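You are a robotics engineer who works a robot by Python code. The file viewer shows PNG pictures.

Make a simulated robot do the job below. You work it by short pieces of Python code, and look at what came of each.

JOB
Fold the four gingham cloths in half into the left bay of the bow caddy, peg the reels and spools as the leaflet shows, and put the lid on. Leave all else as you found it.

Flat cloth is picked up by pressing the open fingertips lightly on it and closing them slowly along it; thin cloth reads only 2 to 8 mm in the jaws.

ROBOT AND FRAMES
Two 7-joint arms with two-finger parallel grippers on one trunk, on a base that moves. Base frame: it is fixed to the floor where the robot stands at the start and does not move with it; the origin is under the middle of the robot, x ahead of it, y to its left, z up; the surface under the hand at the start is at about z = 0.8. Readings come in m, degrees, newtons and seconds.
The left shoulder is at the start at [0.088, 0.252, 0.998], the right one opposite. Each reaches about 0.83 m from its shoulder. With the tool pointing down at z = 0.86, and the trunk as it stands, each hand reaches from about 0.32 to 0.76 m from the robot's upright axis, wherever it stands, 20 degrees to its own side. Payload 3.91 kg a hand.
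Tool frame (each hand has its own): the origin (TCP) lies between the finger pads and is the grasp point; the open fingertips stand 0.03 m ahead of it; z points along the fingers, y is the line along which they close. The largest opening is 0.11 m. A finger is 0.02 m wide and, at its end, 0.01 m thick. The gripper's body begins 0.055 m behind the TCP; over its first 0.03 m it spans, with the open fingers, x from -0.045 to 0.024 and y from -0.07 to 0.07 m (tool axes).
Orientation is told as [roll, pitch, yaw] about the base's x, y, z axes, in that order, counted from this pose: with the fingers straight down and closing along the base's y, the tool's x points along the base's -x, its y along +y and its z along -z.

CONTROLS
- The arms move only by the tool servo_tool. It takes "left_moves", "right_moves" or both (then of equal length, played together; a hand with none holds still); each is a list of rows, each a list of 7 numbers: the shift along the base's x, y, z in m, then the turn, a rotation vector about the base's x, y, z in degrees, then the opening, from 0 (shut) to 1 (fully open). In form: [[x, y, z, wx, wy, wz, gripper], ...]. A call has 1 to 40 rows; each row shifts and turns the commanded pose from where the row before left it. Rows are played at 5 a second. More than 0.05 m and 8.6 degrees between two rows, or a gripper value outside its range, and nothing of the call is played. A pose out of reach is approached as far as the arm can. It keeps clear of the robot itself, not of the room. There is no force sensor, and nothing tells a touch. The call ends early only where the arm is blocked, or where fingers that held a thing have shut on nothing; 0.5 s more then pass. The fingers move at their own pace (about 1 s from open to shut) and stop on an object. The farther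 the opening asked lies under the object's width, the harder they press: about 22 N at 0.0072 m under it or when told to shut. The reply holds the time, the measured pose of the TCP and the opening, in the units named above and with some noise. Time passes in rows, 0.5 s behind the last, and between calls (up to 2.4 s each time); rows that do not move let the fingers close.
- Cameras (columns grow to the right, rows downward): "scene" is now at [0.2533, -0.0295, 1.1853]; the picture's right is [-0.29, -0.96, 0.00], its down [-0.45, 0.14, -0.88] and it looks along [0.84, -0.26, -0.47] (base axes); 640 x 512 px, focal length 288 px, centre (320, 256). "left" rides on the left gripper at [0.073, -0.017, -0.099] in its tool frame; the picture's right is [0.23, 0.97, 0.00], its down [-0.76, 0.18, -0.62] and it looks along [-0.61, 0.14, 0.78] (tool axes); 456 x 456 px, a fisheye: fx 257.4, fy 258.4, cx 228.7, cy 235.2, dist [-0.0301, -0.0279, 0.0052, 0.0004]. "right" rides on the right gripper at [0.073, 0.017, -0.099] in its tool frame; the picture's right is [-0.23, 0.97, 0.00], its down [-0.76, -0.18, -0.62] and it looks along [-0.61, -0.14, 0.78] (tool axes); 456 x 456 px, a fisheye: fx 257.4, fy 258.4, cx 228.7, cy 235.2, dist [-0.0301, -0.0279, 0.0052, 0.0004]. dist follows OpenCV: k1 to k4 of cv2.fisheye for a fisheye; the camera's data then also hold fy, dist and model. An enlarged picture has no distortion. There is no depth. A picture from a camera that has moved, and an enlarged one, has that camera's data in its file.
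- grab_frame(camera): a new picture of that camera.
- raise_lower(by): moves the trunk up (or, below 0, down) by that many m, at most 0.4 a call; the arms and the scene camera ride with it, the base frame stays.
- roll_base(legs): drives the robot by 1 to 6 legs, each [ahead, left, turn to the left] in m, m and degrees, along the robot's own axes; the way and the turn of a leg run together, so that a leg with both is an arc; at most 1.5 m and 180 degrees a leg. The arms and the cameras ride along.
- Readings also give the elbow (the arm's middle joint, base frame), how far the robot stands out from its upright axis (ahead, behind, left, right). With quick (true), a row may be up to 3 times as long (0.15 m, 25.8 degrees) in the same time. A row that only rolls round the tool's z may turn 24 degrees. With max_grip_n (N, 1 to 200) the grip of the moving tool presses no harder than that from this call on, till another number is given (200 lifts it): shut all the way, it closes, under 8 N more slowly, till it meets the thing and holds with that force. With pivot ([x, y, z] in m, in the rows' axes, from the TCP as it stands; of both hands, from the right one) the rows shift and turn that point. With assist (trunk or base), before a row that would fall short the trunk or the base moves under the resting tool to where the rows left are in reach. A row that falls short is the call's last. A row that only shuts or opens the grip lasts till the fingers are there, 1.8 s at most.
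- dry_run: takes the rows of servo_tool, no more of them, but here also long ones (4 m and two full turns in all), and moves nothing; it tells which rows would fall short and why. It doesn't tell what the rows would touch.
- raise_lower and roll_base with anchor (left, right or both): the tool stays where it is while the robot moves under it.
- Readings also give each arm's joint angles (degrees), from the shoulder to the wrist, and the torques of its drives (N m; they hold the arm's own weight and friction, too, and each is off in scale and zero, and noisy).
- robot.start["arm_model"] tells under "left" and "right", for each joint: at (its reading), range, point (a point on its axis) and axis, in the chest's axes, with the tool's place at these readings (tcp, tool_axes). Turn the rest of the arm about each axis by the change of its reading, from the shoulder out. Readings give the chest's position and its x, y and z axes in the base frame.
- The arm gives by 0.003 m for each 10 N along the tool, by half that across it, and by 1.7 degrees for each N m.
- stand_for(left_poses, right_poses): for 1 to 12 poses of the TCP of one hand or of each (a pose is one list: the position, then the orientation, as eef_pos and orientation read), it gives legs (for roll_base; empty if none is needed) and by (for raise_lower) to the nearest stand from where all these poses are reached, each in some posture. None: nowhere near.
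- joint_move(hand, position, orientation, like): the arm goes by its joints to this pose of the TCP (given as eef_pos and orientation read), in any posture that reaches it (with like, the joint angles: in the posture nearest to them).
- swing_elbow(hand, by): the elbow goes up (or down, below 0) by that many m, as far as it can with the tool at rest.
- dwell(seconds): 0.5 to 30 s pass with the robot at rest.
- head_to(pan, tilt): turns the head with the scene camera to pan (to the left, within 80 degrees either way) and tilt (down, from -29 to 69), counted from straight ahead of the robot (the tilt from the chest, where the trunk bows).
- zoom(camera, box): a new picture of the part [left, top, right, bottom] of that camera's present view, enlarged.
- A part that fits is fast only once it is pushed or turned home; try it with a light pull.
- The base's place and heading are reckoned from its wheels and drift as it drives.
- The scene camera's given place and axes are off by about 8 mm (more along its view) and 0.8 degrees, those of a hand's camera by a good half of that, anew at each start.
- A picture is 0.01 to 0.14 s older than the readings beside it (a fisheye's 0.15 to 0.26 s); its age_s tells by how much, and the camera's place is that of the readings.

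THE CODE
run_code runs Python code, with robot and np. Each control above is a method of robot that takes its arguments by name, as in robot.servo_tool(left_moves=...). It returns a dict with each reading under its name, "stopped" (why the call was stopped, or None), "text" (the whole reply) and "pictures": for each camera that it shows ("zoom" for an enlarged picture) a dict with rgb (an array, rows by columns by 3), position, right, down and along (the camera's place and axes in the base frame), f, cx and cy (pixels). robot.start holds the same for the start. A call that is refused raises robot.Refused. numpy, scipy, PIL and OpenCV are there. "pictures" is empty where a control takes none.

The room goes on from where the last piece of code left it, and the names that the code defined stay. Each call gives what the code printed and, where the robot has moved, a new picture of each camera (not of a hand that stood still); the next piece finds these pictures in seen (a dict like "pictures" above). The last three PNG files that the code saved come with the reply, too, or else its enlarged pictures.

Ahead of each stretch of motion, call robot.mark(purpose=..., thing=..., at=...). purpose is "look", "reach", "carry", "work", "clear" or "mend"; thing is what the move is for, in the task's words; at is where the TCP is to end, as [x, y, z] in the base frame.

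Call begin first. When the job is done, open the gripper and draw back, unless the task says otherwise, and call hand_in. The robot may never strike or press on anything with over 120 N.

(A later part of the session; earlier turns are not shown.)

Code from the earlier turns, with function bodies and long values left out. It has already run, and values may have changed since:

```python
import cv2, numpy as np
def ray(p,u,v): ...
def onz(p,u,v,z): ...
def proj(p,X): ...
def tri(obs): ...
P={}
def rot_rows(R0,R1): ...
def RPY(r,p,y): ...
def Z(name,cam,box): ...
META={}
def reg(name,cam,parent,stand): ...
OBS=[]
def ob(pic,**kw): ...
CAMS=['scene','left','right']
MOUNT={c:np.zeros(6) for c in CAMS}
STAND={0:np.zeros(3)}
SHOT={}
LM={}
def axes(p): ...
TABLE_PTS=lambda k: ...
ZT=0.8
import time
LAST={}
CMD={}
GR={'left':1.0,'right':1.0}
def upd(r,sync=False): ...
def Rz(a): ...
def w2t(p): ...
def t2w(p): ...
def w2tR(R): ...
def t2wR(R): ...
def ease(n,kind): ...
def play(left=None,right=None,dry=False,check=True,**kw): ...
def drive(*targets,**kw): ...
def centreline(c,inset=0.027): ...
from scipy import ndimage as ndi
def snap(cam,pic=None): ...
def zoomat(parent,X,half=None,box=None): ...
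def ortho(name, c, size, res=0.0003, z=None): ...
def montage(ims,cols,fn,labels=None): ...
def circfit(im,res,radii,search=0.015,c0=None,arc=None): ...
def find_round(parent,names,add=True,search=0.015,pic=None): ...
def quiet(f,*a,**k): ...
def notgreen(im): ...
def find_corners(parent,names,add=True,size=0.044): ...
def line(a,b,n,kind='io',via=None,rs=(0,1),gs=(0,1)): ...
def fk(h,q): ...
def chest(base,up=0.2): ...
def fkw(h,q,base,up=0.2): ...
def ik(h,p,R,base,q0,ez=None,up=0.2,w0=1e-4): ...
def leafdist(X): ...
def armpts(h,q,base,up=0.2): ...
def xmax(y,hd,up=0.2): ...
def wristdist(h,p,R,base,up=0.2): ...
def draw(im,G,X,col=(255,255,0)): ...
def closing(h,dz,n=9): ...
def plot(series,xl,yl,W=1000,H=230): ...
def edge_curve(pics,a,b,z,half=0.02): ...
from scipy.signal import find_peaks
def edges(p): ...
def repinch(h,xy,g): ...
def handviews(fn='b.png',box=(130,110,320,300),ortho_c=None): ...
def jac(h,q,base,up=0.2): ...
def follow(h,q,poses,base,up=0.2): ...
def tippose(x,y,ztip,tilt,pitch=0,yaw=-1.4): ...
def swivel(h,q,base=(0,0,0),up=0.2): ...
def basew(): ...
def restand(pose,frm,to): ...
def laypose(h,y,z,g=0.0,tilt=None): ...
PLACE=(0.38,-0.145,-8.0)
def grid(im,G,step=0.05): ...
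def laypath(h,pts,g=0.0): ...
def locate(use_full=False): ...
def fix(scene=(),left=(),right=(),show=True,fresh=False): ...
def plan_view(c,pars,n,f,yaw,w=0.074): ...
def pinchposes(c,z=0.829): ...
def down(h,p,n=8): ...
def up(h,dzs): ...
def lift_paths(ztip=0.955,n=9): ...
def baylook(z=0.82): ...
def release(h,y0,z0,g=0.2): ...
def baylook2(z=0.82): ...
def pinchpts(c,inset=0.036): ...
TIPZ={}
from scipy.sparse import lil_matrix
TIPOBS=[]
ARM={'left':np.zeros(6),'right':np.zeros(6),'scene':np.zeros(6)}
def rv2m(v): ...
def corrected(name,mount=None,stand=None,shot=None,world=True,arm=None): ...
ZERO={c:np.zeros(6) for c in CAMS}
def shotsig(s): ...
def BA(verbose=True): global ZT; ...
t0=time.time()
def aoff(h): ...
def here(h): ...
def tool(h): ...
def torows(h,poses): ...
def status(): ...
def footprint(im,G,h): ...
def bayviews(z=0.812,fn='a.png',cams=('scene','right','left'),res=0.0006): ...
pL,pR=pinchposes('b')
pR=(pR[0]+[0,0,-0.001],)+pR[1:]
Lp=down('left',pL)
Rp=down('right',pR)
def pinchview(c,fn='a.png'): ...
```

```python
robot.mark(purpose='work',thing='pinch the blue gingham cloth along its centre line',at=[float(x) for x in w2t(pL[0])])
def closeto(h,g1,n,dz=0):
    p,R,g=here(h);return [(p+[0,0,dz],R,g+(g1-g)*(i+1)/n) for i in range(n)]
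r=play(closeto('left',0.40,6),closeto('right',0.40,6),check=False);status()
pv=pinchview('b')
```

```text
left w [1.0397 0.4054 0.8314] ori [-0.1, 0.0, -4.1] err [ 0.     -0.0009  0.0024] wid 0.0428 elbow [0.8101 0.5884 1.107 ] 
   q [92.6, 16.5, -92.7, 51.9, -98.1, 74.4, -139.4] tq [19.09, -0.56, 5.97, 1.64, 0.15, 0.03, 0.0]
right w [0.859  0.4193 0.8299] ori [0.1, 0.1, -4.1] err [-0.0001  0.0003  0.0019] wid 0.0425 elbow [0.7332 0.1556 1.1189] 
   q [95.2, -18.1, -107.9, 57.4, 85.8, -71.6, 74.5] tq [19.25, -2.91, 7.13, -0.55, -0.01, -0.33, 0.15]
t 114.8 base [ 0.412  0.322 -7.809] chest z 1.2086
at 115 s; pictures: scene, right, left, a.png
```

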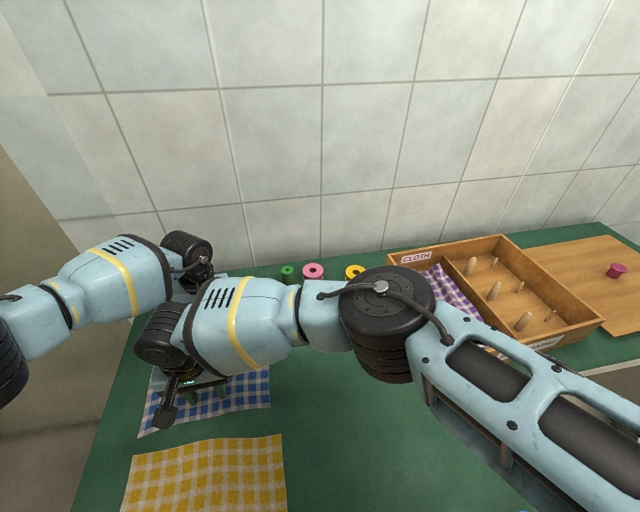

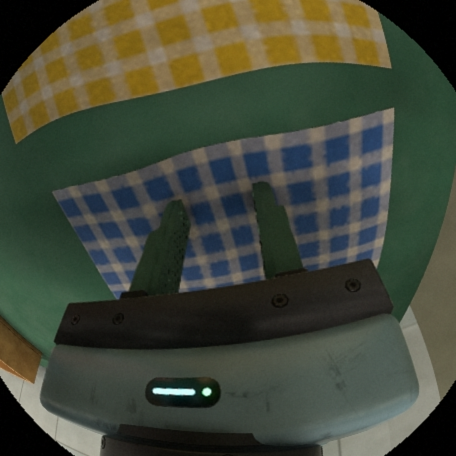

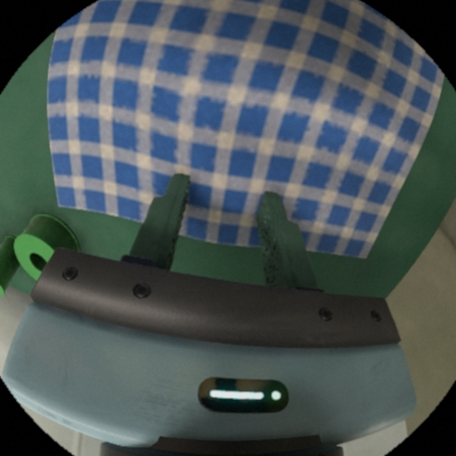

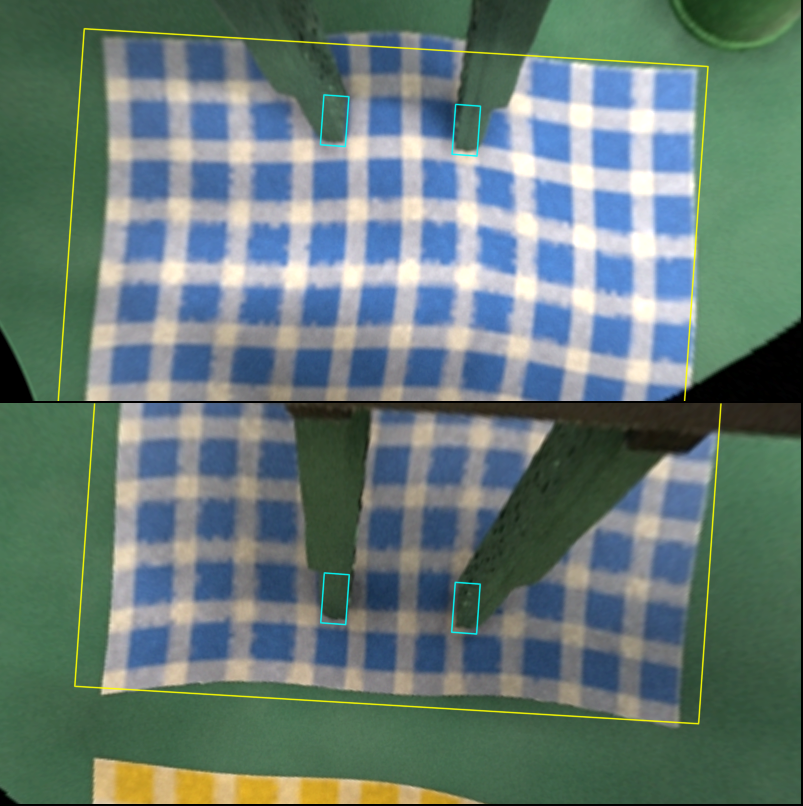

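```python
shots_l=[k for k in META if META[k]['cam']=='left' and META[k]['parent']==k][-2:];shots_r=[k for k in META if META[k]['cam']=='right' and META[k]['parent']==k][-2:]
print(shots_l,shots_r)
def matortho(name,c,xr,res=0.00025):
    # straight grid on the cloth's corner frame: columns = mm from the left edge
    O=LM[c+'NL'];ey=(LM[c+'NR']-O);ey/=np.linalg.norm(ey);ex=(LM[c+'FL']-O);ex/=np.linalg.norm(ex)
    a=np.arange(xr[1],xr[0],-res);b=np.arange(-0.005,0.26,res)
    G=O+a[:,None,None]*ex+b[None,:,None]*ey;G[...,2]=ZT+0.003
    uv=proj(corrected(name),G.reshape(-1,3)).reshape(len(a),len(b),2).astype(np.float32)
    return cv2.remap(P[name]['rgb'].astype(np.float32),uv[...,0],uv[...,1],cv2.INTER_CUBIC),a,b
def stripe_edges(im,b):
    ch=(im[...,0]/(im[...,2]+5)).mean(0);g=ndi.gaussian_filter1d(ch,4,order=1);ag=np.abs(g)
    i,_=find_peaks(ag,height=0.35*np.percentile(ag,97),distance=20);out=[]
    for k in i:
        lo,hi=max(0,k-10),min(len(ag),k+11);w=np.clip(ag[lo:hi]-0.4*ag[k],0,None);out.append((b[lo:hi]*w).sum()/w.sum()*1000)
    return np.array(out)
S=[];S2=[]
for pair,xr in((shots_l,(0.186,0.198)),(shots_l,(0.160,0.172)),(shots_l,(0.135,0.147)),(shots_r,(0.012,0.024))):
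    e0=stripe_edges(*matortho(pair[0],'b',xr)[::2]);e1=stripe_edges(*matortho(pair[1],'b',xr)[::2])
    if len(e0)!=len(e1): print('n',len(e0),len(e1),np.round(e0),np.round(e1));continue
    S.append((e0,e1-e0));print(xr,np.round(e0,1),'\n',np.round(e1-e0,1))
montage([plot(S,(0,255),(-10,10),H=450)],1,'a.png')
```

```text
['265left', '267left'] ['266right', '268right']
(0.186, 0.198) [  8.8  18.5  33.6  42.8  58.2  67.5  83.4  92.6 107.6 116.4 131.5 140.4 155.8 164.6 180.4 189.2 204.7 213.4 228.4 237.4 252.6] 
 [ 4.5  4.5  4.6  4.5  4.3  4.1  3.5  3.1  2.1  1.4  0.1 -0.6 -2.  -2.7 -3.8 -4.2 -4.5 -4.7 -4.7 -4.7 -4.6]
(0.16, 0.172) [ 17.5  33.   42.3  57.6  66.7  83.8  92.6 108.  117.  132.3 140.9 156.8 166.4 182.4 191.3 206.6 215.4 230.7 239.6 254.6] 
 [ 5.   5.   5.   4.7  4.5  3.8  3.3  2.1  1.4  0.2 -0.6 -1.8 -2.4 -3.5 -3.9 -4.4 -4.6 -4.7 -4.6 -4.7]
(0.135, 0.147) [  6.2  16.   31.2  40.4  56.3  65.   81.9  91.  106.3 115.4 130.7 139.9 156.1 164.9 181.2 191.  206.5 215.6 231.2 240.2 255.5] 
 [ 5.4  5.3  5.5  5.4  5.2  5.   4.2  3.7  2.4  1.6  0.3 -0.4 -1.7 -2.2 -3.3 -3.8 -4.3 -4.5 -4.6 -4.6 -4.6]
(0.012, 0.024) [  2.6  11.9  27.3  36.1  51.6  60.6  77.1  86.2 101.5 110.3 125.3 134.5 149.4 157.9 174.5 183.3 198.4 207.1 221.9 230.4 244.6] 
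 [ 8.8  8.8  8.8  8.8  8.8  9.   9.2  8.8  6.3  4.6  2.   0.5 -2.3 -3.8 -5.3 -5.2 -5.  -5.1 -5.  -4.9 -4.8]
at 115 s; pictures: a.png
```

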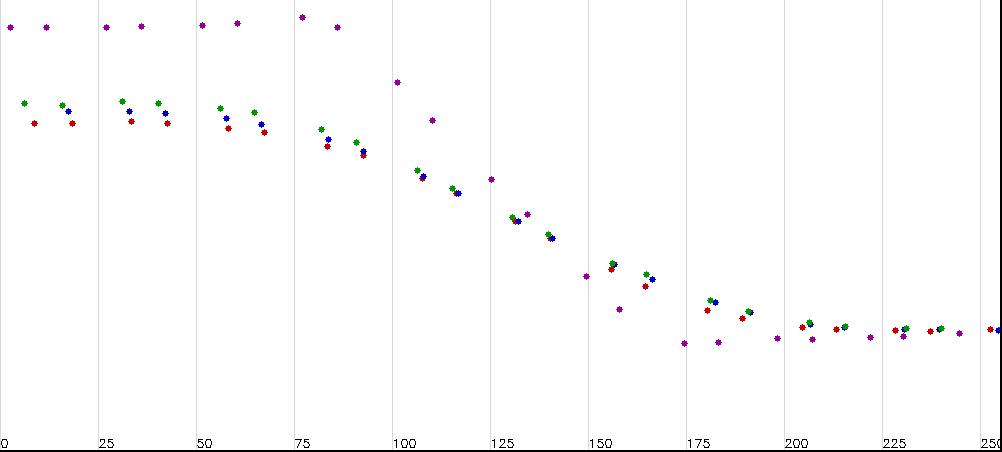

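```python
G1=0.098/0.11
def pinchposes(c,inset=0.028):
    n,f,yaw=pinchpts(c,inset);R=RPY(0,0,yaw)
    return (np.r_[(f+R.apply([0.0055,-0.003,0]))[:2],0.829],R,G1),(np.r_[(n+R.apply([0.0045,-0.001,0]))[:2],0.8278],R,G1)
pL,pR=pinchposes('b')
def regrip(h,p):
    a=here(h);o=[]
    for s,dz,g in((0,0.008,a[2]),(0.2,0.015,a[2]+0.1),(0.6,0.016,0.75),(1,0.015,G1),(1,0.012,G1),(1,0.006,G1),(1,0.002,G1),(1,0,G1),(1,0,G1)):
        o.append((np.r_[a[0][:2]+(p[0][:2]-a[0][:2])*s,p[0][2]+dz],p[1],g))
    return o+[(p[0],p[1],G1-(i+1)*0.045) for i in range(7)]
robot.mark(purpose='mend',thing='pinch the blue gingham cloth again, with a wider span',at=[float(x) for x in w2t(pL[0])])
r=play(regrip('left',pL),regrip('right',pR));status()
pv=pinchview('b')
```

```text
left w [1.0486 0.4057 0.8313] ori [-0.2, -0.2, -4.2] err [ 0.0004 -0.      0.0023] wid 0.0632 elbow [0.8103 0.5784 1.1069] 
   q [92.6, 14.9, -92.3, 47.9, -97.7, 74.2, -142.0] tq [20.66, -0.45, 6.01, 1.52, 0.21, -0.43, 0.11]
right w [0.8507 0.4216 0.8304] ori [0.3, -0.1, -4.1] err [-0.      0.0001  0.0026] wid 0.0623 elbow [0.7335 0.1528 1.1179] 
   q [95.0, -17.5, -107.6, 60.0, 84.5, -71.6, 76.8] tq [18.93, -3.99, 7.02, -0.87, 0.12, -0.27, 0.14]
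t 119.0 base [ 0.412  0.322 -7.809] chest z 1.2087
at 119 s; pictures: scene, right, left, a.png
```

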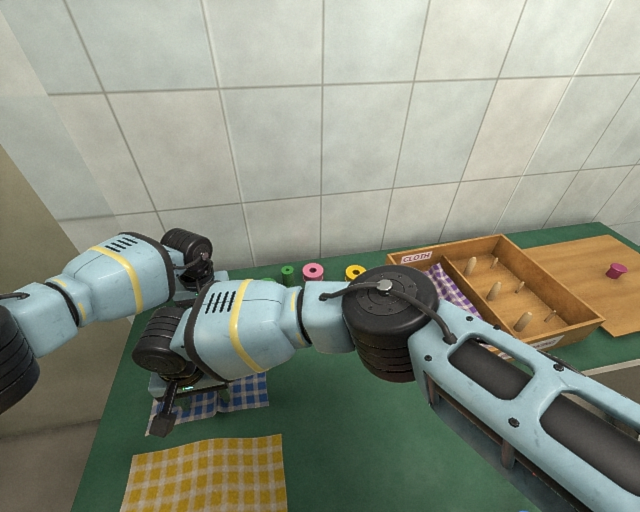

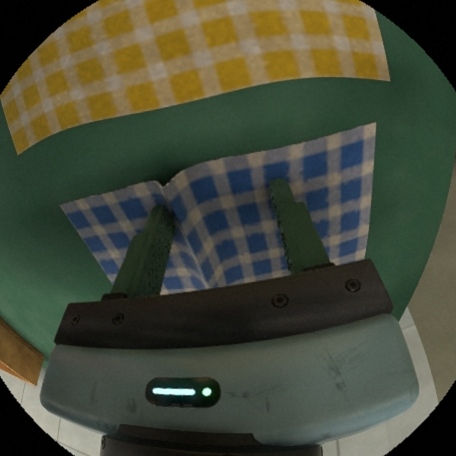

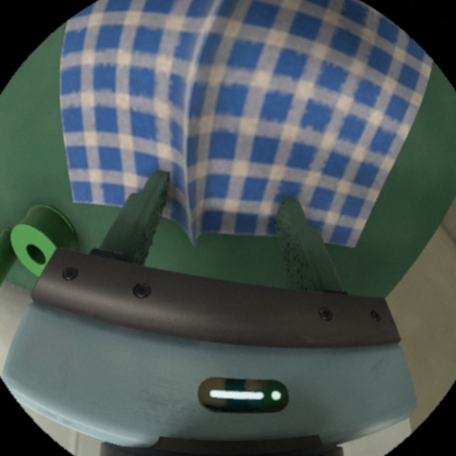

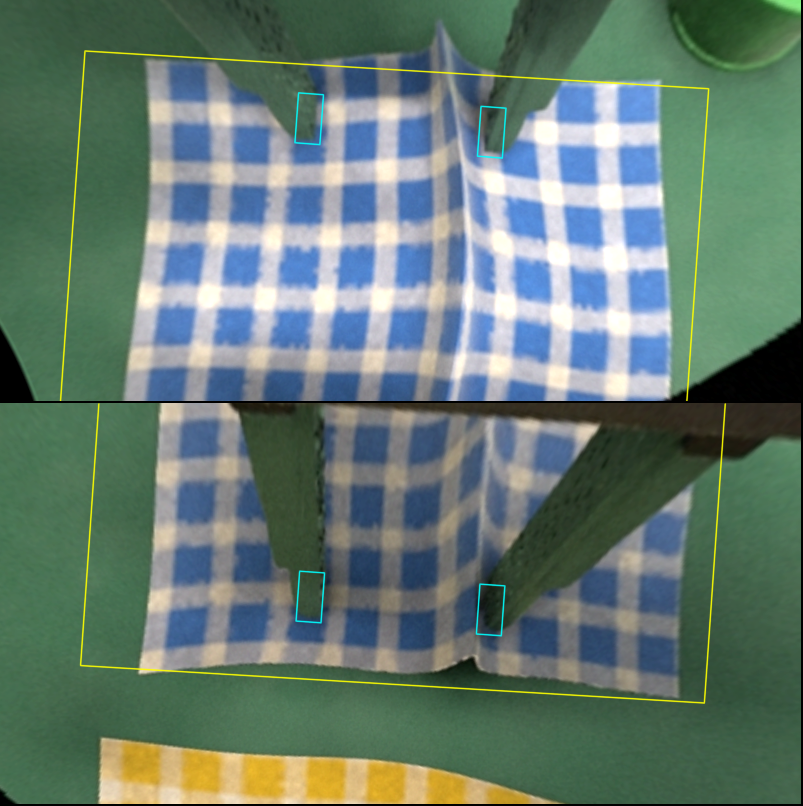

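```python
z1=zoomat(pv[0],None,box=[140,140,260,260]);z2=zoomat(pv[1],None,box=[125,150,235,260]);z3=zoomat(pv[0],None,box=[130,10,290,170])
montage([cv2.resize(cv2.convertScaleAbs(P[k]['rgb'],alpha=2.0),None,fx=1.3,fy=1.3) for k in(z1,z2,z3)],3,'b.png')
ims=[]
for pair,xr in((shots_l,(0.13,0.262)),(shots_r,(-0.002,0.11))):
    A_,a,b=matortho(pair[0],'b',xr,0.0004);B_,_,_=matortho(pair[1],'b',xr,0.0004)
    ga,gb=[np.clip((x[...,0]+3)/(x[...,2]+3)*200-30,0,255).astype(np.uint8) for x in(A_,B_)]
    fl=cv2.calcOpticalFlowFarneback(ga,gb,None,0.5,2,41,5,7,1.5,0)
    dis=cv2.DISOpticalFlow_create(2);dis.setPatchSize(32);dis.setPatchStride(4);dis.setFinestScale(0);fl=dis.calc(ga,gb,None)
    st=-ndi.gaussian_filter(fl[...,0],4,order=(0,1))
    im=cv2.applyColorMap(np.clip(st*800+40,0,255).astype(np.uint8),cv2.COLORMAP_JET)[...,::-1].copy()
    for k in range(0,251,25): u=int((k/1000+0.005)/0.0004);cv2.line(im,(u,0),(u,10),(255,255,255));cv2.putText(im,str(k),(u,22),0,0.35,(255,255,255))
    ims+=[im,np.clip(B_*1.5,0,255).astype(np.uint8)]
montage(ims,2,'a.png')
```

```text
at 119 s; pictures: b.png, a.png
```

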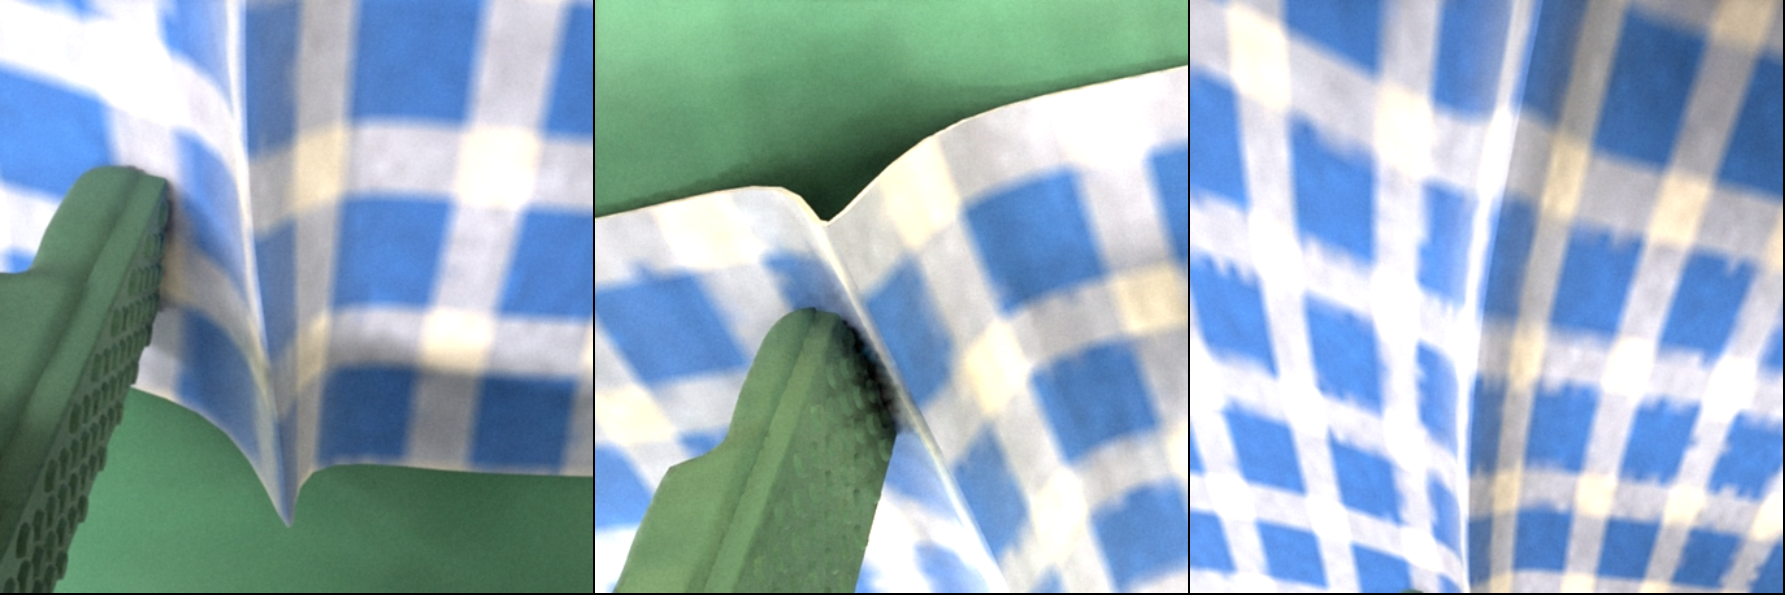

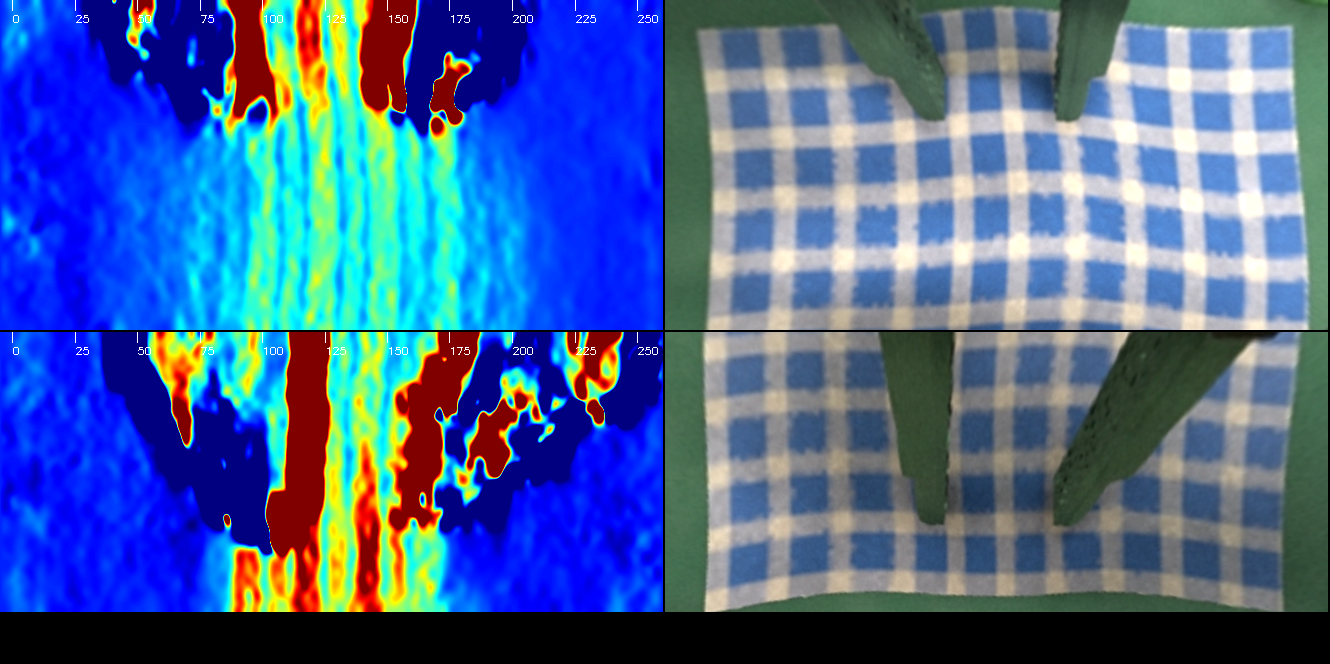

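```python
G2=0.056/0.11
def regrip2(h,p,press):
    a=here(h);o=[(a[0],a[1],a[2]+(G1+0.01-a[2])*s) for s in(0.25,0.5,0.75,1,1)]
    zc={'left':0.8313,'right':0.8302}[h]
    for dz,g in((0.005,G1),(0.010,G1-0.08),(0.011,G2+0.08),(0.010,G2),(0.008,G2),(0.004,G2),(0.0,G2),(-press,G2),(-press,G2)):
        o.append((np.r_[p[0][:2],zc+dz],p[1],g))
    return o
robot.mark(purpose='mend',thing='pinch the blue gingham cloth on its centre line',at=[float(x) for x in w2t(pL[0])])
Lp=regrip2('left',pL,0.005);Rp=regrip2('right',pR,0.005)
r=play(Lp[:9],Rp[:9]);status()
pv=pinchview('b')
```

```text
left w [1.048  0.4056 0.8418] ori [-0.2, -0.3, -4.2] err [-0.0002 -0.0001  0.0005] wid 0.0561 elbow [0.8113 0.5844 1.1129] 
   q [93.6, 15.9, -92.2, 50.2, -97.7, 75.2, -140.8] tq [22.19, -0.96, 7.51, 1.41, 0.24, -0.3, -0.1]
right w [0.851  0.4217 0.8407] ori [0.2, -0.1, -4.1] err [0.0003 0.0002 0.0005] wid 0.0558 elbow [0.7352 0.1496 1.1231] 
   q [96.0, -17.0, -106.6, 61.3, 84.6, -72.7, 77.2] tq [20.94, -4.14, 9.19, -0.91, -0.12, 0.03, 0.14]
t 122.0 base [ 0.412  0.322 -7.809] chest z 1.2086
at 122 s; pictures: scene, right, left, a.png
```

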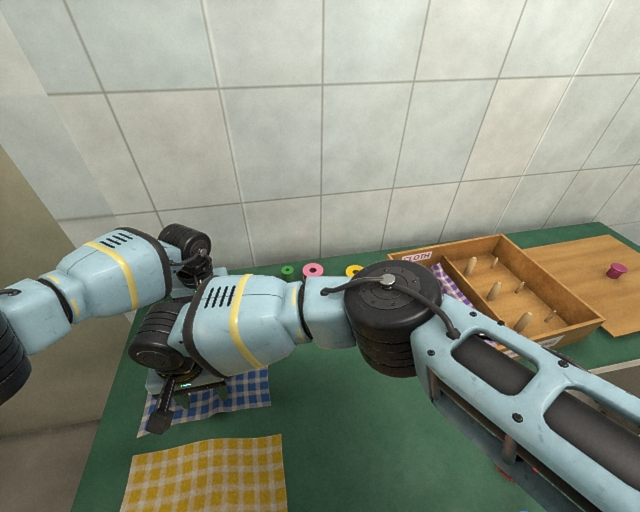

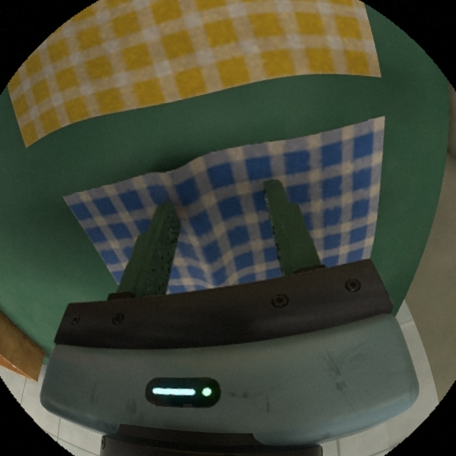

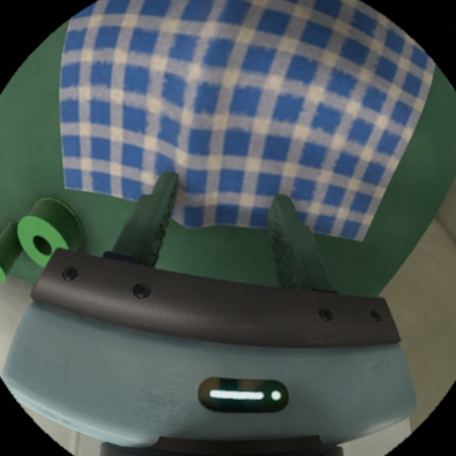

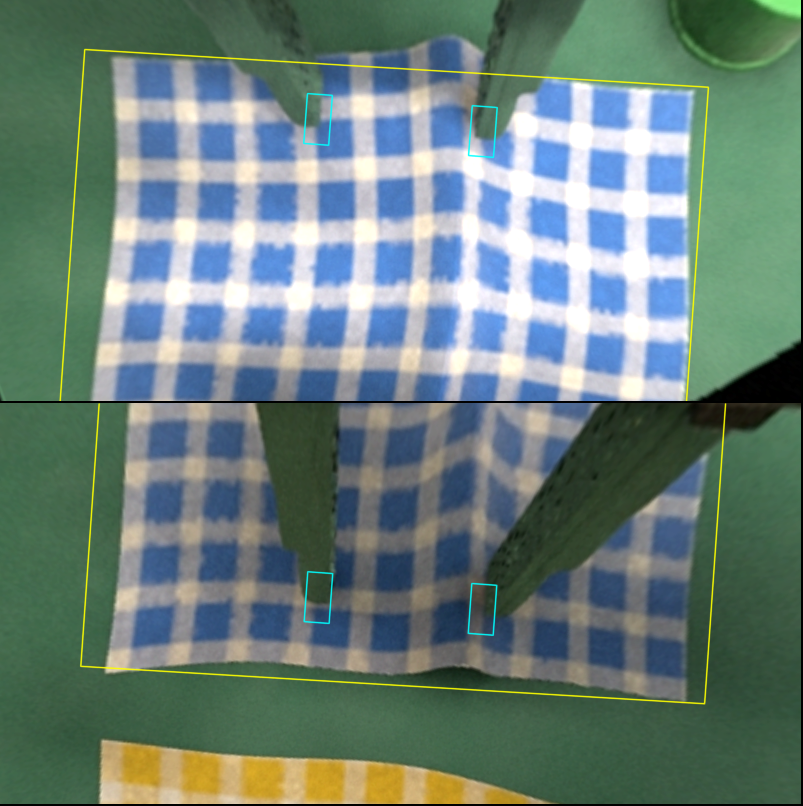

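```python
def presspath(h,dy,press,g1,n):
    p,R,g=here(h);zc={'left':0.8313,'right':0.8302}[h];xy=p[:2]+[0,dy]
    o=[(np.r_[xy,zc+dz],R,g) for dz in(0.007,0.002,-0.002,-press,-press)]
    return o+[(o[-1][0],R,g+(g1-g)*(i+1)/n) for i in range(n)]
r=play(presspath('left',-0.003,0.005,0.28,6),presspath('right',-0.003,0.005,0.28,6),check=False);status()
pv=pinchview('b')
```

```text
left w [1.0484 0.402  0.831 ] ori [-0.1, 0.0, -4.0] err [ 0.0002 -0.0007  0.0047] wid 0.031 elbow [0.8103 0.5744 1.106 ] 
   q [92.7, 14.1, -92.2, 46.9, -97.6, 74.5, -142.0] tq [17.76, -0.98, 5.17, 0.43, 0.18, -0.34, -0.01]
right w [0.8503 0.4187 0.8299] ori [0.2, -0.1, -3.8] err [-0.0004  0.0002  0.0047] wid 0.0307 elbow [0.7352 0.1507 1.1201] 
   q [95.8, -17.2, -108.5, 60.6, 85.5, -71.1, 76.6] tq [15.87, -2.81, 5.21, -0.62, -0.02, 0.23, 0.16]
t 125.1 base [ 0.412  0.322 -7.809] chest z 1.208
at 125 s; pictures: scene, right, left, a.png
```

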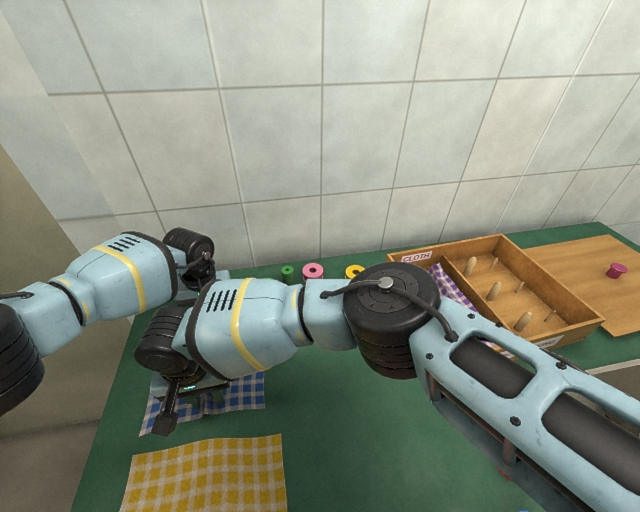

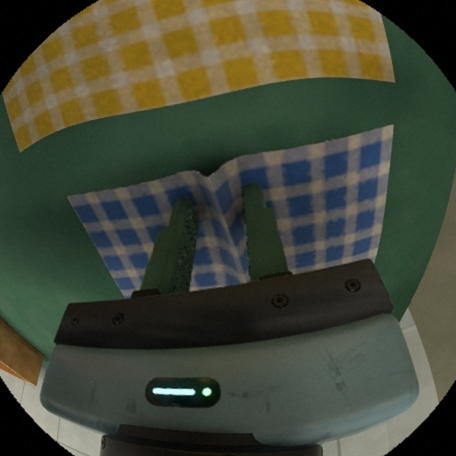

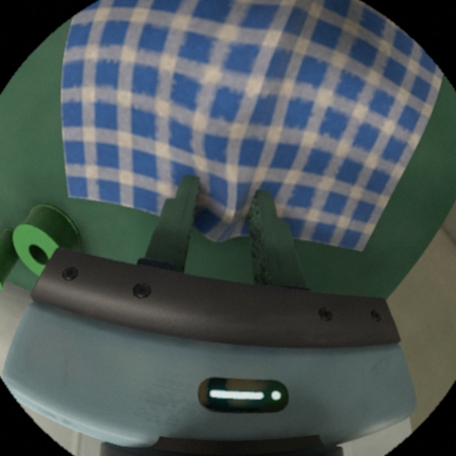

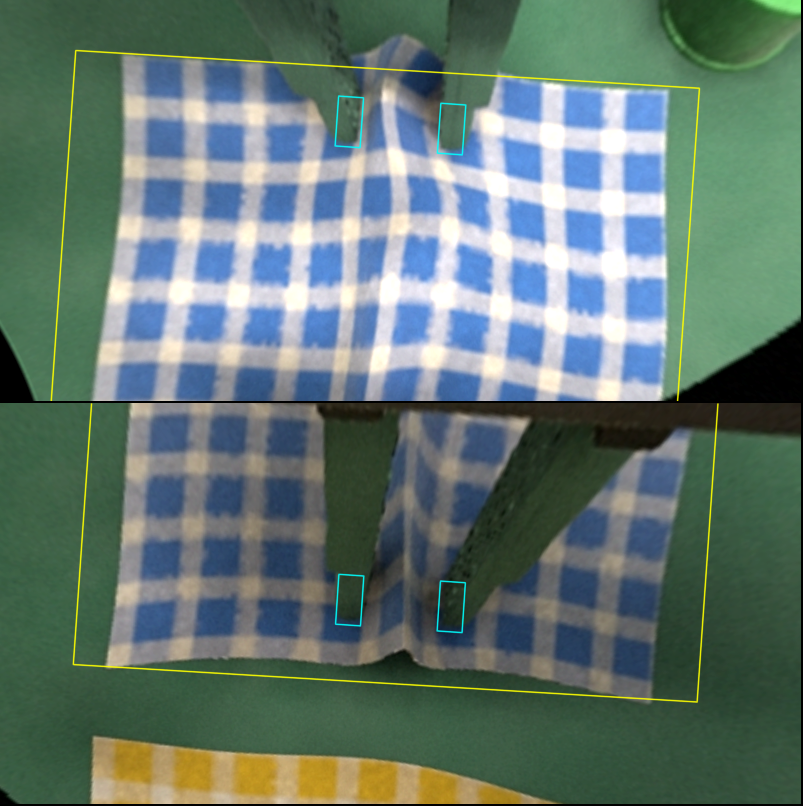

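```python
robot.mark(purpose='work',thing='fold the blue gingham cloth in half by lifting its centre line',at=[float(x) for x in w2t(pL[0]+[0,0,0.15])])
def finishclose(h,n=6,dz=0.002):
    p,R,g=here(h);return [(p+[0,0,dz*(i+1)/n],R,g*(1-(i+1)/n)) for i in range(n)]+[(p+[0,0,dz],R,0)]
r=play(finishclose('left'),finishclose('right'),check=False);status()
pv=pinchview('b')
```

```text
STOPPED stopped in row 5 (right hand): the held thing left the tool; the commanded pose is now the measured one
left w [1.0495 0.403  0.8315] ori [0.0, -0.1, -3.9] err [0. 0. 0.] wid 0.0047 elbow [0.8114 0.5754 1.107 ] 
   q [92.9, 14.3, -92.3, 47.3, -97.7, 74.6, -141.7] tq [21.15, -0.54, 6.9, 1.06, 0.07, -0.56, -0.04]
right w [0.8514 0.4197 0.83  ] ori [0.2, -0.2, -4.0] err [0. 0. 0.] wid 0.0047 elbow [0.7352 0.1516 1.1198] 
   q [95.9, -17.4, -108.3, 60.4, 85.3, -71.3, 76.9] tq [20.45, -3.97, 8.79, -1.31, -0.2, 0.16, 0.1]
t 128.3 base [ 0.412  0.322 -7.809] chest z 1.2078
at 129 s; pictures: scene, right, left, a.png
```

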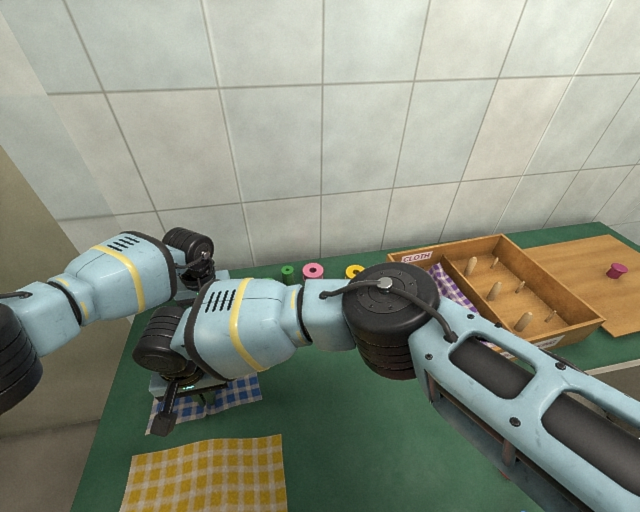

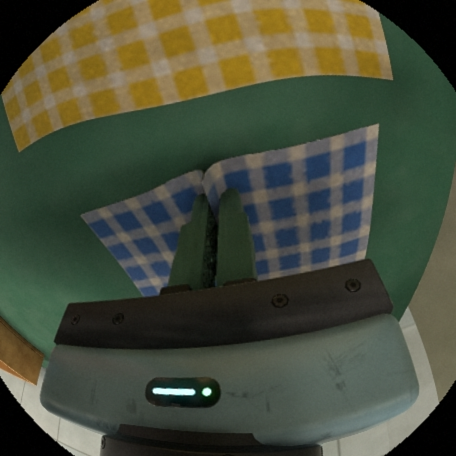

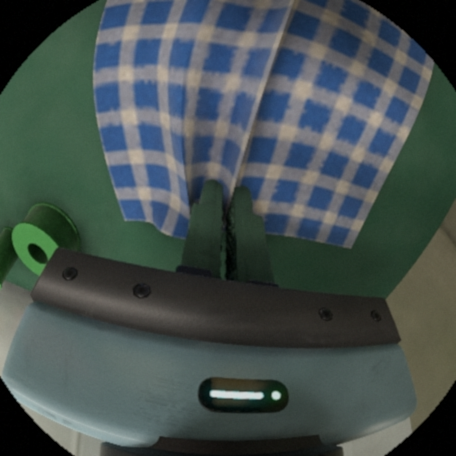

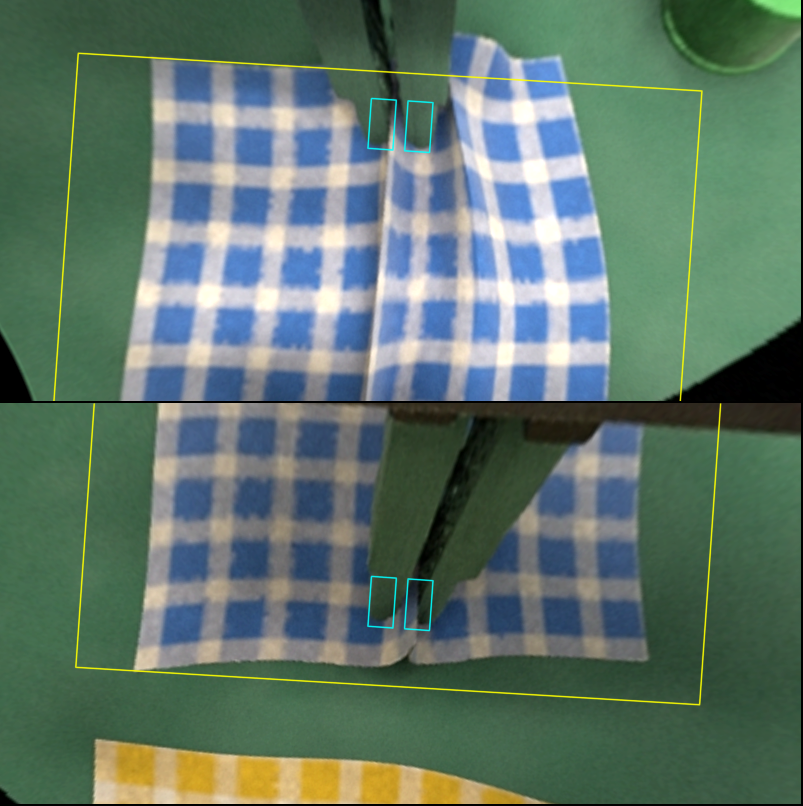

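```python
GR['left']=GR['right']=0.0
r=play(up('left',[0,0,0,0.003,0.008,0.015,0.024,0.035]),up('right',[0,0,0,0.003,0.008,0.015,0.024,0.035]));status()
```

```text
left w [1.0491 0.4032 0.8659] ori [0.0, -0.1, -3.9] err [-0.0004  0.0002 -0.0006] wid 0.0022 elbow [0.8152 0.5883 1.124 ] 
   q [95.9, 16.6, -91.7, 52.5, -97.0, 77.7, -139.3] tq [22.46, -0.22, 8.7, 1.09, 0.08, -0.25, 0.01]
right w [0.8509 0.4196 0.8648] ori [0.1, -0.2, -3.9] err [-0.0005 -0.0001 -0.0002] wid 0.0022 elbow [0.7411 0.1426 1.1392] 
   q [99.2, -15.9, -105.5, 64.6, 86.2, -74.3, 78.6] tq [21.64, -2.94, 10.18, -0.94, 0.27, -0.12, 0.11]
t 130.9 base [ 0.412  0.322 -7.809] chest z 1.208
at 131 s; pictures: scene, right, left
```

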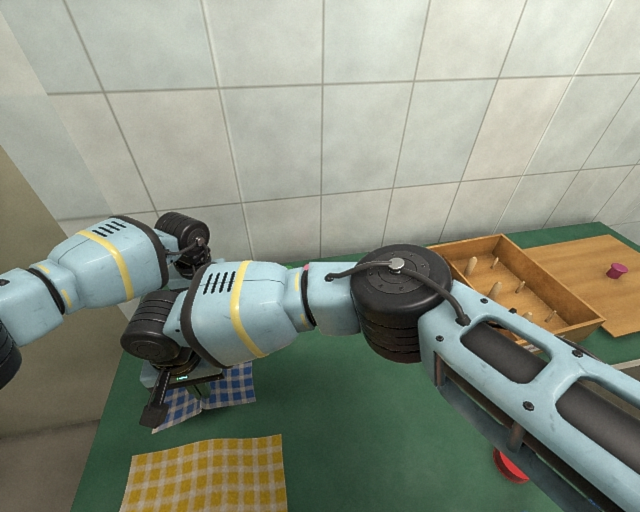

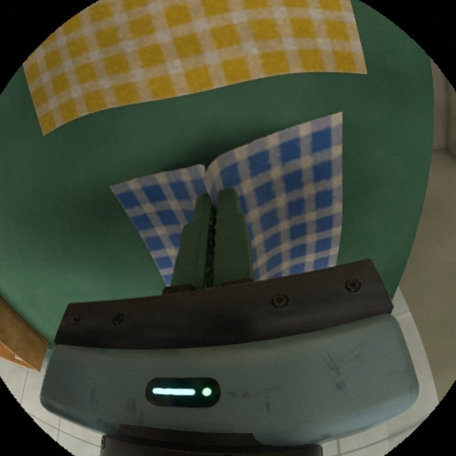

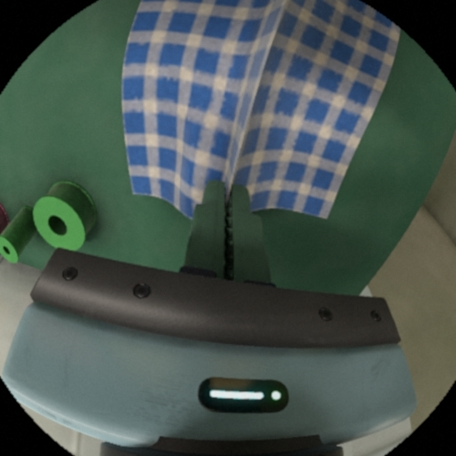

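```python
SP=np.linalg.norm(here('left')[0][:2]-here('right')[0][:2]);print('spacing',SP)
XN=0.819;LEAN=-9
paths=lift_paths(0.965)
r=play(paths['left'],paths['right']);status()
robot.mark(purpose='carry',thing='blue gingham cloth to the left bay',at=[1.015,-0.18,0.88])
by=1.265-LAST['right_elbow'][2]
r=robot.swing_elbow(hand='right',by=float(by));upd(r)
qs=follow('right',LAST['right_joint angles'],line(laypose('right',-0.025,0.965),laypose('right',-0.18,0.85),8),PLACE);print('leaf',[round(leafdist(armpts('right',q,PLACE)),3) for q in qs]);status()
```

```text
spacing 0.1988407257329028
every row is in reach [array([1.0474, 0.4341, 0.9942]), array([0.8502, 0.4384, 0.9945])]
left w [1.0463 0.4346 0.993 ] ori [9.7, -8.9, -1.2] err [-0.0012  0.0005 -0.0012] wid 0.0022 elbow [0.8172 0.6347 1.1979] 
   q [108.8, 24.8, -93.6, 72.2, -102.2, 89.1, -124.6] tq [23.26, -0.59, 9.91, 0.0, -0.3, -0.34, -0.09]
right w [0.8509 0.4383 0.9946] ori [10.0, 0.2, -1.5] err [ 0.0007 -0.      0.0001] wid 0.0022 elbow [0.7522 0.1137 1.2001] 
   q [109.3, -10.7, -93.7, 74.5, 93.2, -76.7, 78.5] tq [21.59, -2.16, 11.38, -0.6, 0.69, 0.0, 0.14]
t 133.2 base [ 0.412  0.322 -7.809] chest z 1.2087
leaf [np.float64(0.184), np.float64(0.176), np.float64(0.166), np.float64(0.156), np.float64(0.147), np.float64(0.142), np.float64(0.137), np.float64(0.135)]
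left w [1.0464 0.434  0.9933] ori [9.7, -8.9, -1.2] err [-0.0011 -0.0001 -0.0009] wid 0.0022 elbow [0.8181 0.6344 1.1971] 
   q [109.2, 24.8, -93.4, 72.4, -102.0, 89.3, -124.5] tq [22.57, -0.27, 10.63, -0.22, -0.38, -0.52, 0.01]
right w [0.8504 0.4384 0.9941] ori [9.9, 0.1, -1.5] err [ 0.0002  0.0001 -0.0004] wid 0.0022 elbow [0.7452 0.1275 1.2628] 
   q [122.6, -13.3, -109.0, 74.8, 111.6, -63.2, 75.7] tq [20.85, 1.39, 10.74, -3.01, 0.86, -0.06, 0.07]
t 134.4 base [ 0.412  0.322 -7.809] chest z 1.2069
at 135 s; pictures: scene, right, left
```

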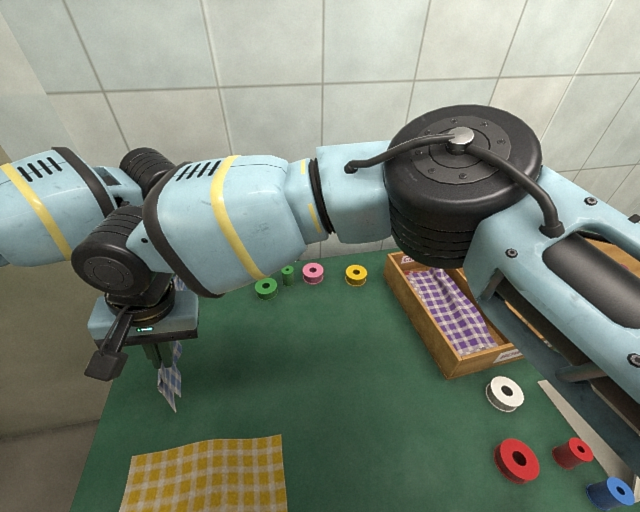

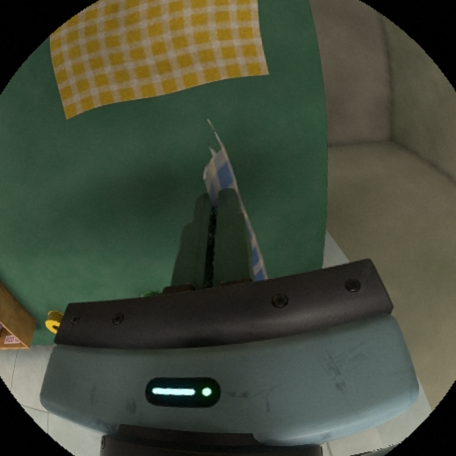

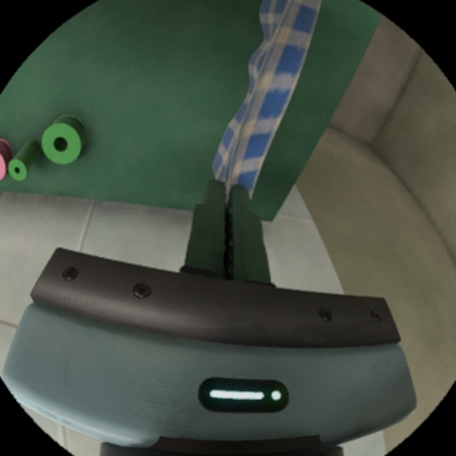

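```python
r=drive(PLACE)
pars=fix(scene=['Rwhite','Rgreen'],left=['Rpink','Sgreen','Rgreen'],right=['Rwhite']);status()
z1=zoomat(pars['scene'],None,box=[130,320,237,406+20]);z2=zoomat(pars['right'],None,box=[160,100,270,210])
montage([cv2.convertScaleAbs(P[k]['rgb'],alpha=1.6) for k in(z1,z2)],2,'b.png')
```

```text
legs [[ 0.033 -0.467 -0.191]] took 5.799999999999983 -> [0.3743, -0.1469, -8.1]
stand 6 [ 0.0061 -0.0026] -0.09443815164520009 cost 0.2 base [ 0.38  -0.15  -8.194] {'283left': array([-0.0006,  0.0002, -0.0001]), '287right': array([ 0.0007,  0.0002, -0.0002])}
left w [ 1.0147 -0.0372  0.9938] ori [10.1, -8.9, -1.3] err [0. 0. 0.] wid 0.0022 elbow [0.7876 0.1621 1.1979] 
   q [109.0, 24.5, -93.6, 72.0, -102.1, 89.5, -124.6] tq [21.69, 0.05, 10.11, 0.35, -0.38, -0.61, -0.01]
right w [ 0.8189 -0.0316  0.9945] ori [9.9, 0.1, -1.5] err [0. 0. 0.] wid 0.0022 elbow [ 0.7178 -0.3507  1.237 ] 
   q [116.8, -11.8, -102.4, 74.6, 103.2, -69.0, 77.5] tq [21.04, -0.58, 11.04, -1.69, 0.78, -0.02, 0.18]
t 140.2 base [ 0.38  -0.15  -8.194] chest z 1.2082
at 141 s; pictures: scene, right, left, m.png, b.png
```

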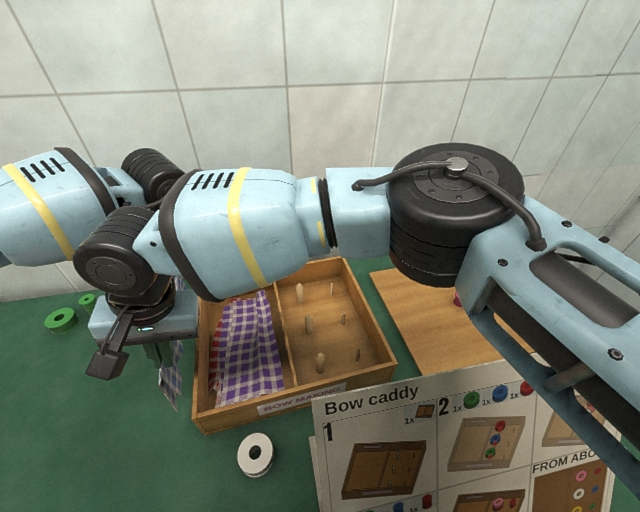

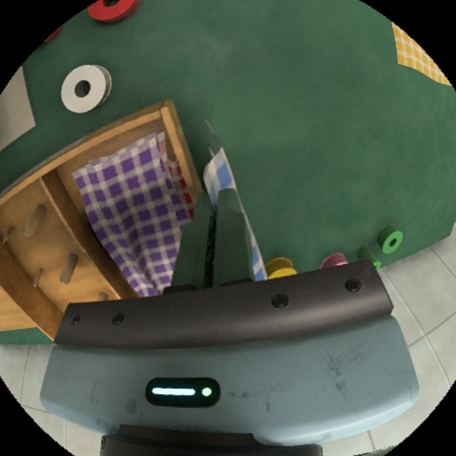

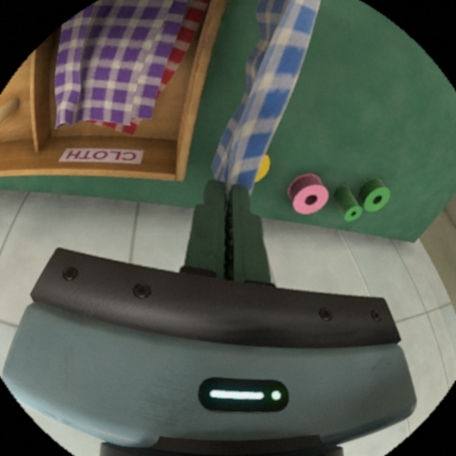

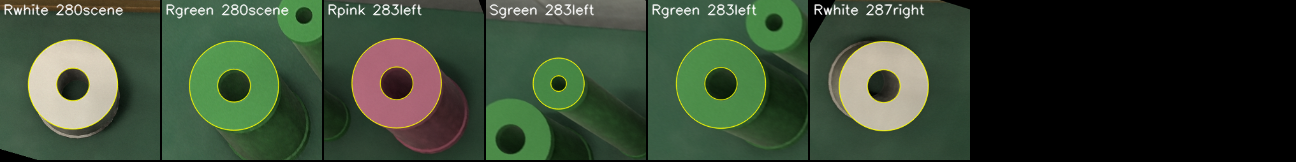

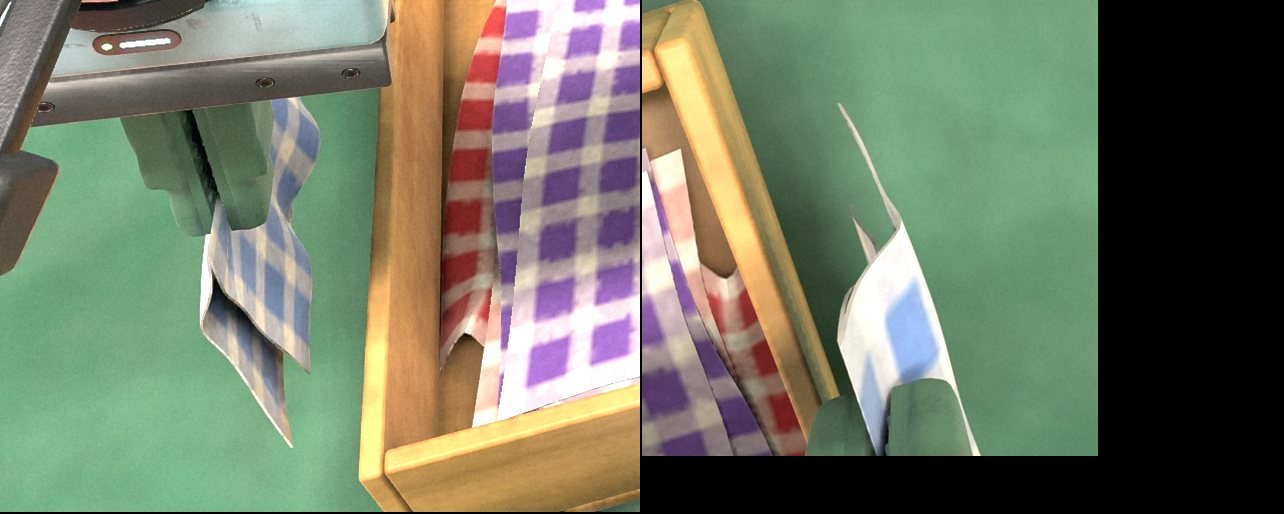

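```python
print('left corner',tri([(corrected(z1),291,447),(corrected(z2),197,103)]))
print('right corner',tri([(corrected(z1),309,372),(corrected(z2),210,207)]))
print('crest end',tri([(corrected(z1),214,273),(corrected(z2),197,340)]))
s_=corrected(pars['scene']);r_=corrected(pars['right']);l_=corrected(pars['left'])
print('purple near crest',tri([(s_,285,388),(r_,75,172)]),'far crest',tri([(s_,268,291),(l_,56,124)]))
```

```text
left corner (array([ 0.7898, -0.0159,  0.8599]), [0.0, 0.0])
right corner (array([ 0.8139, -0.0206,  0.8611]), [0.0, 0.0])
crest end (array([ 0.7958, -0.0289,  0.9732]), [0.0022, 0.0022])
purple near crest (array([ 0.8023, -0.1943,  0.8019]), [0.0039, 0.0039]) far crest (array([ 1.0388, -0.2001,  0.8308]), [0.0022, 0.0022])
at 141 s; pictures: none, as the robot has not moved
```

```python
SP-=0.003;XN=0.82
pts=[(-0.037,0.959),(-0.048,0.949),(-0.062,0.935),(-0.077,0.920),(-0.092,0.905),(-0.107,0.891),(-0.121,0.879),(-0.134,0.869),(-0.146,0.861),(-0.157,0.855),(-0.167,0.851),(-0.174,0.849)]
robot.mark(purpose='carry',thing='lay the folded blue gingham cloth in the left bay',at=[float(x) for x in w2t(laypose('left',-0.174,0.849)[0])])
r=play(laypath('left',pts),laypath('right',pts));status()
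print(leafdist(armpts('right',LAST['right_joint angles'],basew())))
nm=baylook(0.825)
```

```text
left w [ 1.0134 -0.1846  0.8784] ori [10.1, -8.9, -1.3] err [-0.0007 -0.0005  0.0002] wid 0.0022 elbow [ 0.7691 -0.0099  1.1311] 
   q [97.8, -5.6, -96.5, 35.7, -106.0, 79.6, -127.7] tq [22.05, -0.93, 5.7, 1.21, -0.13, -0.32, 0.03]
right w [ 0.8199 -0.179   0.8784] ori [10.1, 0.1, -1.2] err [-0.      0.0002 -0.0001] wid 0.0022 elbow [ 0.7154 -0.4757  1.1878] 
   q [109.3, 9.4, -113.5, 92.1, 92.0, -56.8, 74.7] tq [23.29, -0.41, 11.4, -0.88, 0.36, -0.02, 0.09]
t 144.0 base [ 0.38  -0.15  -8.194] chest z 1.2073
0.12503904168315888
at 144 s; pictures: scene, right, left, a.png, b.png
```

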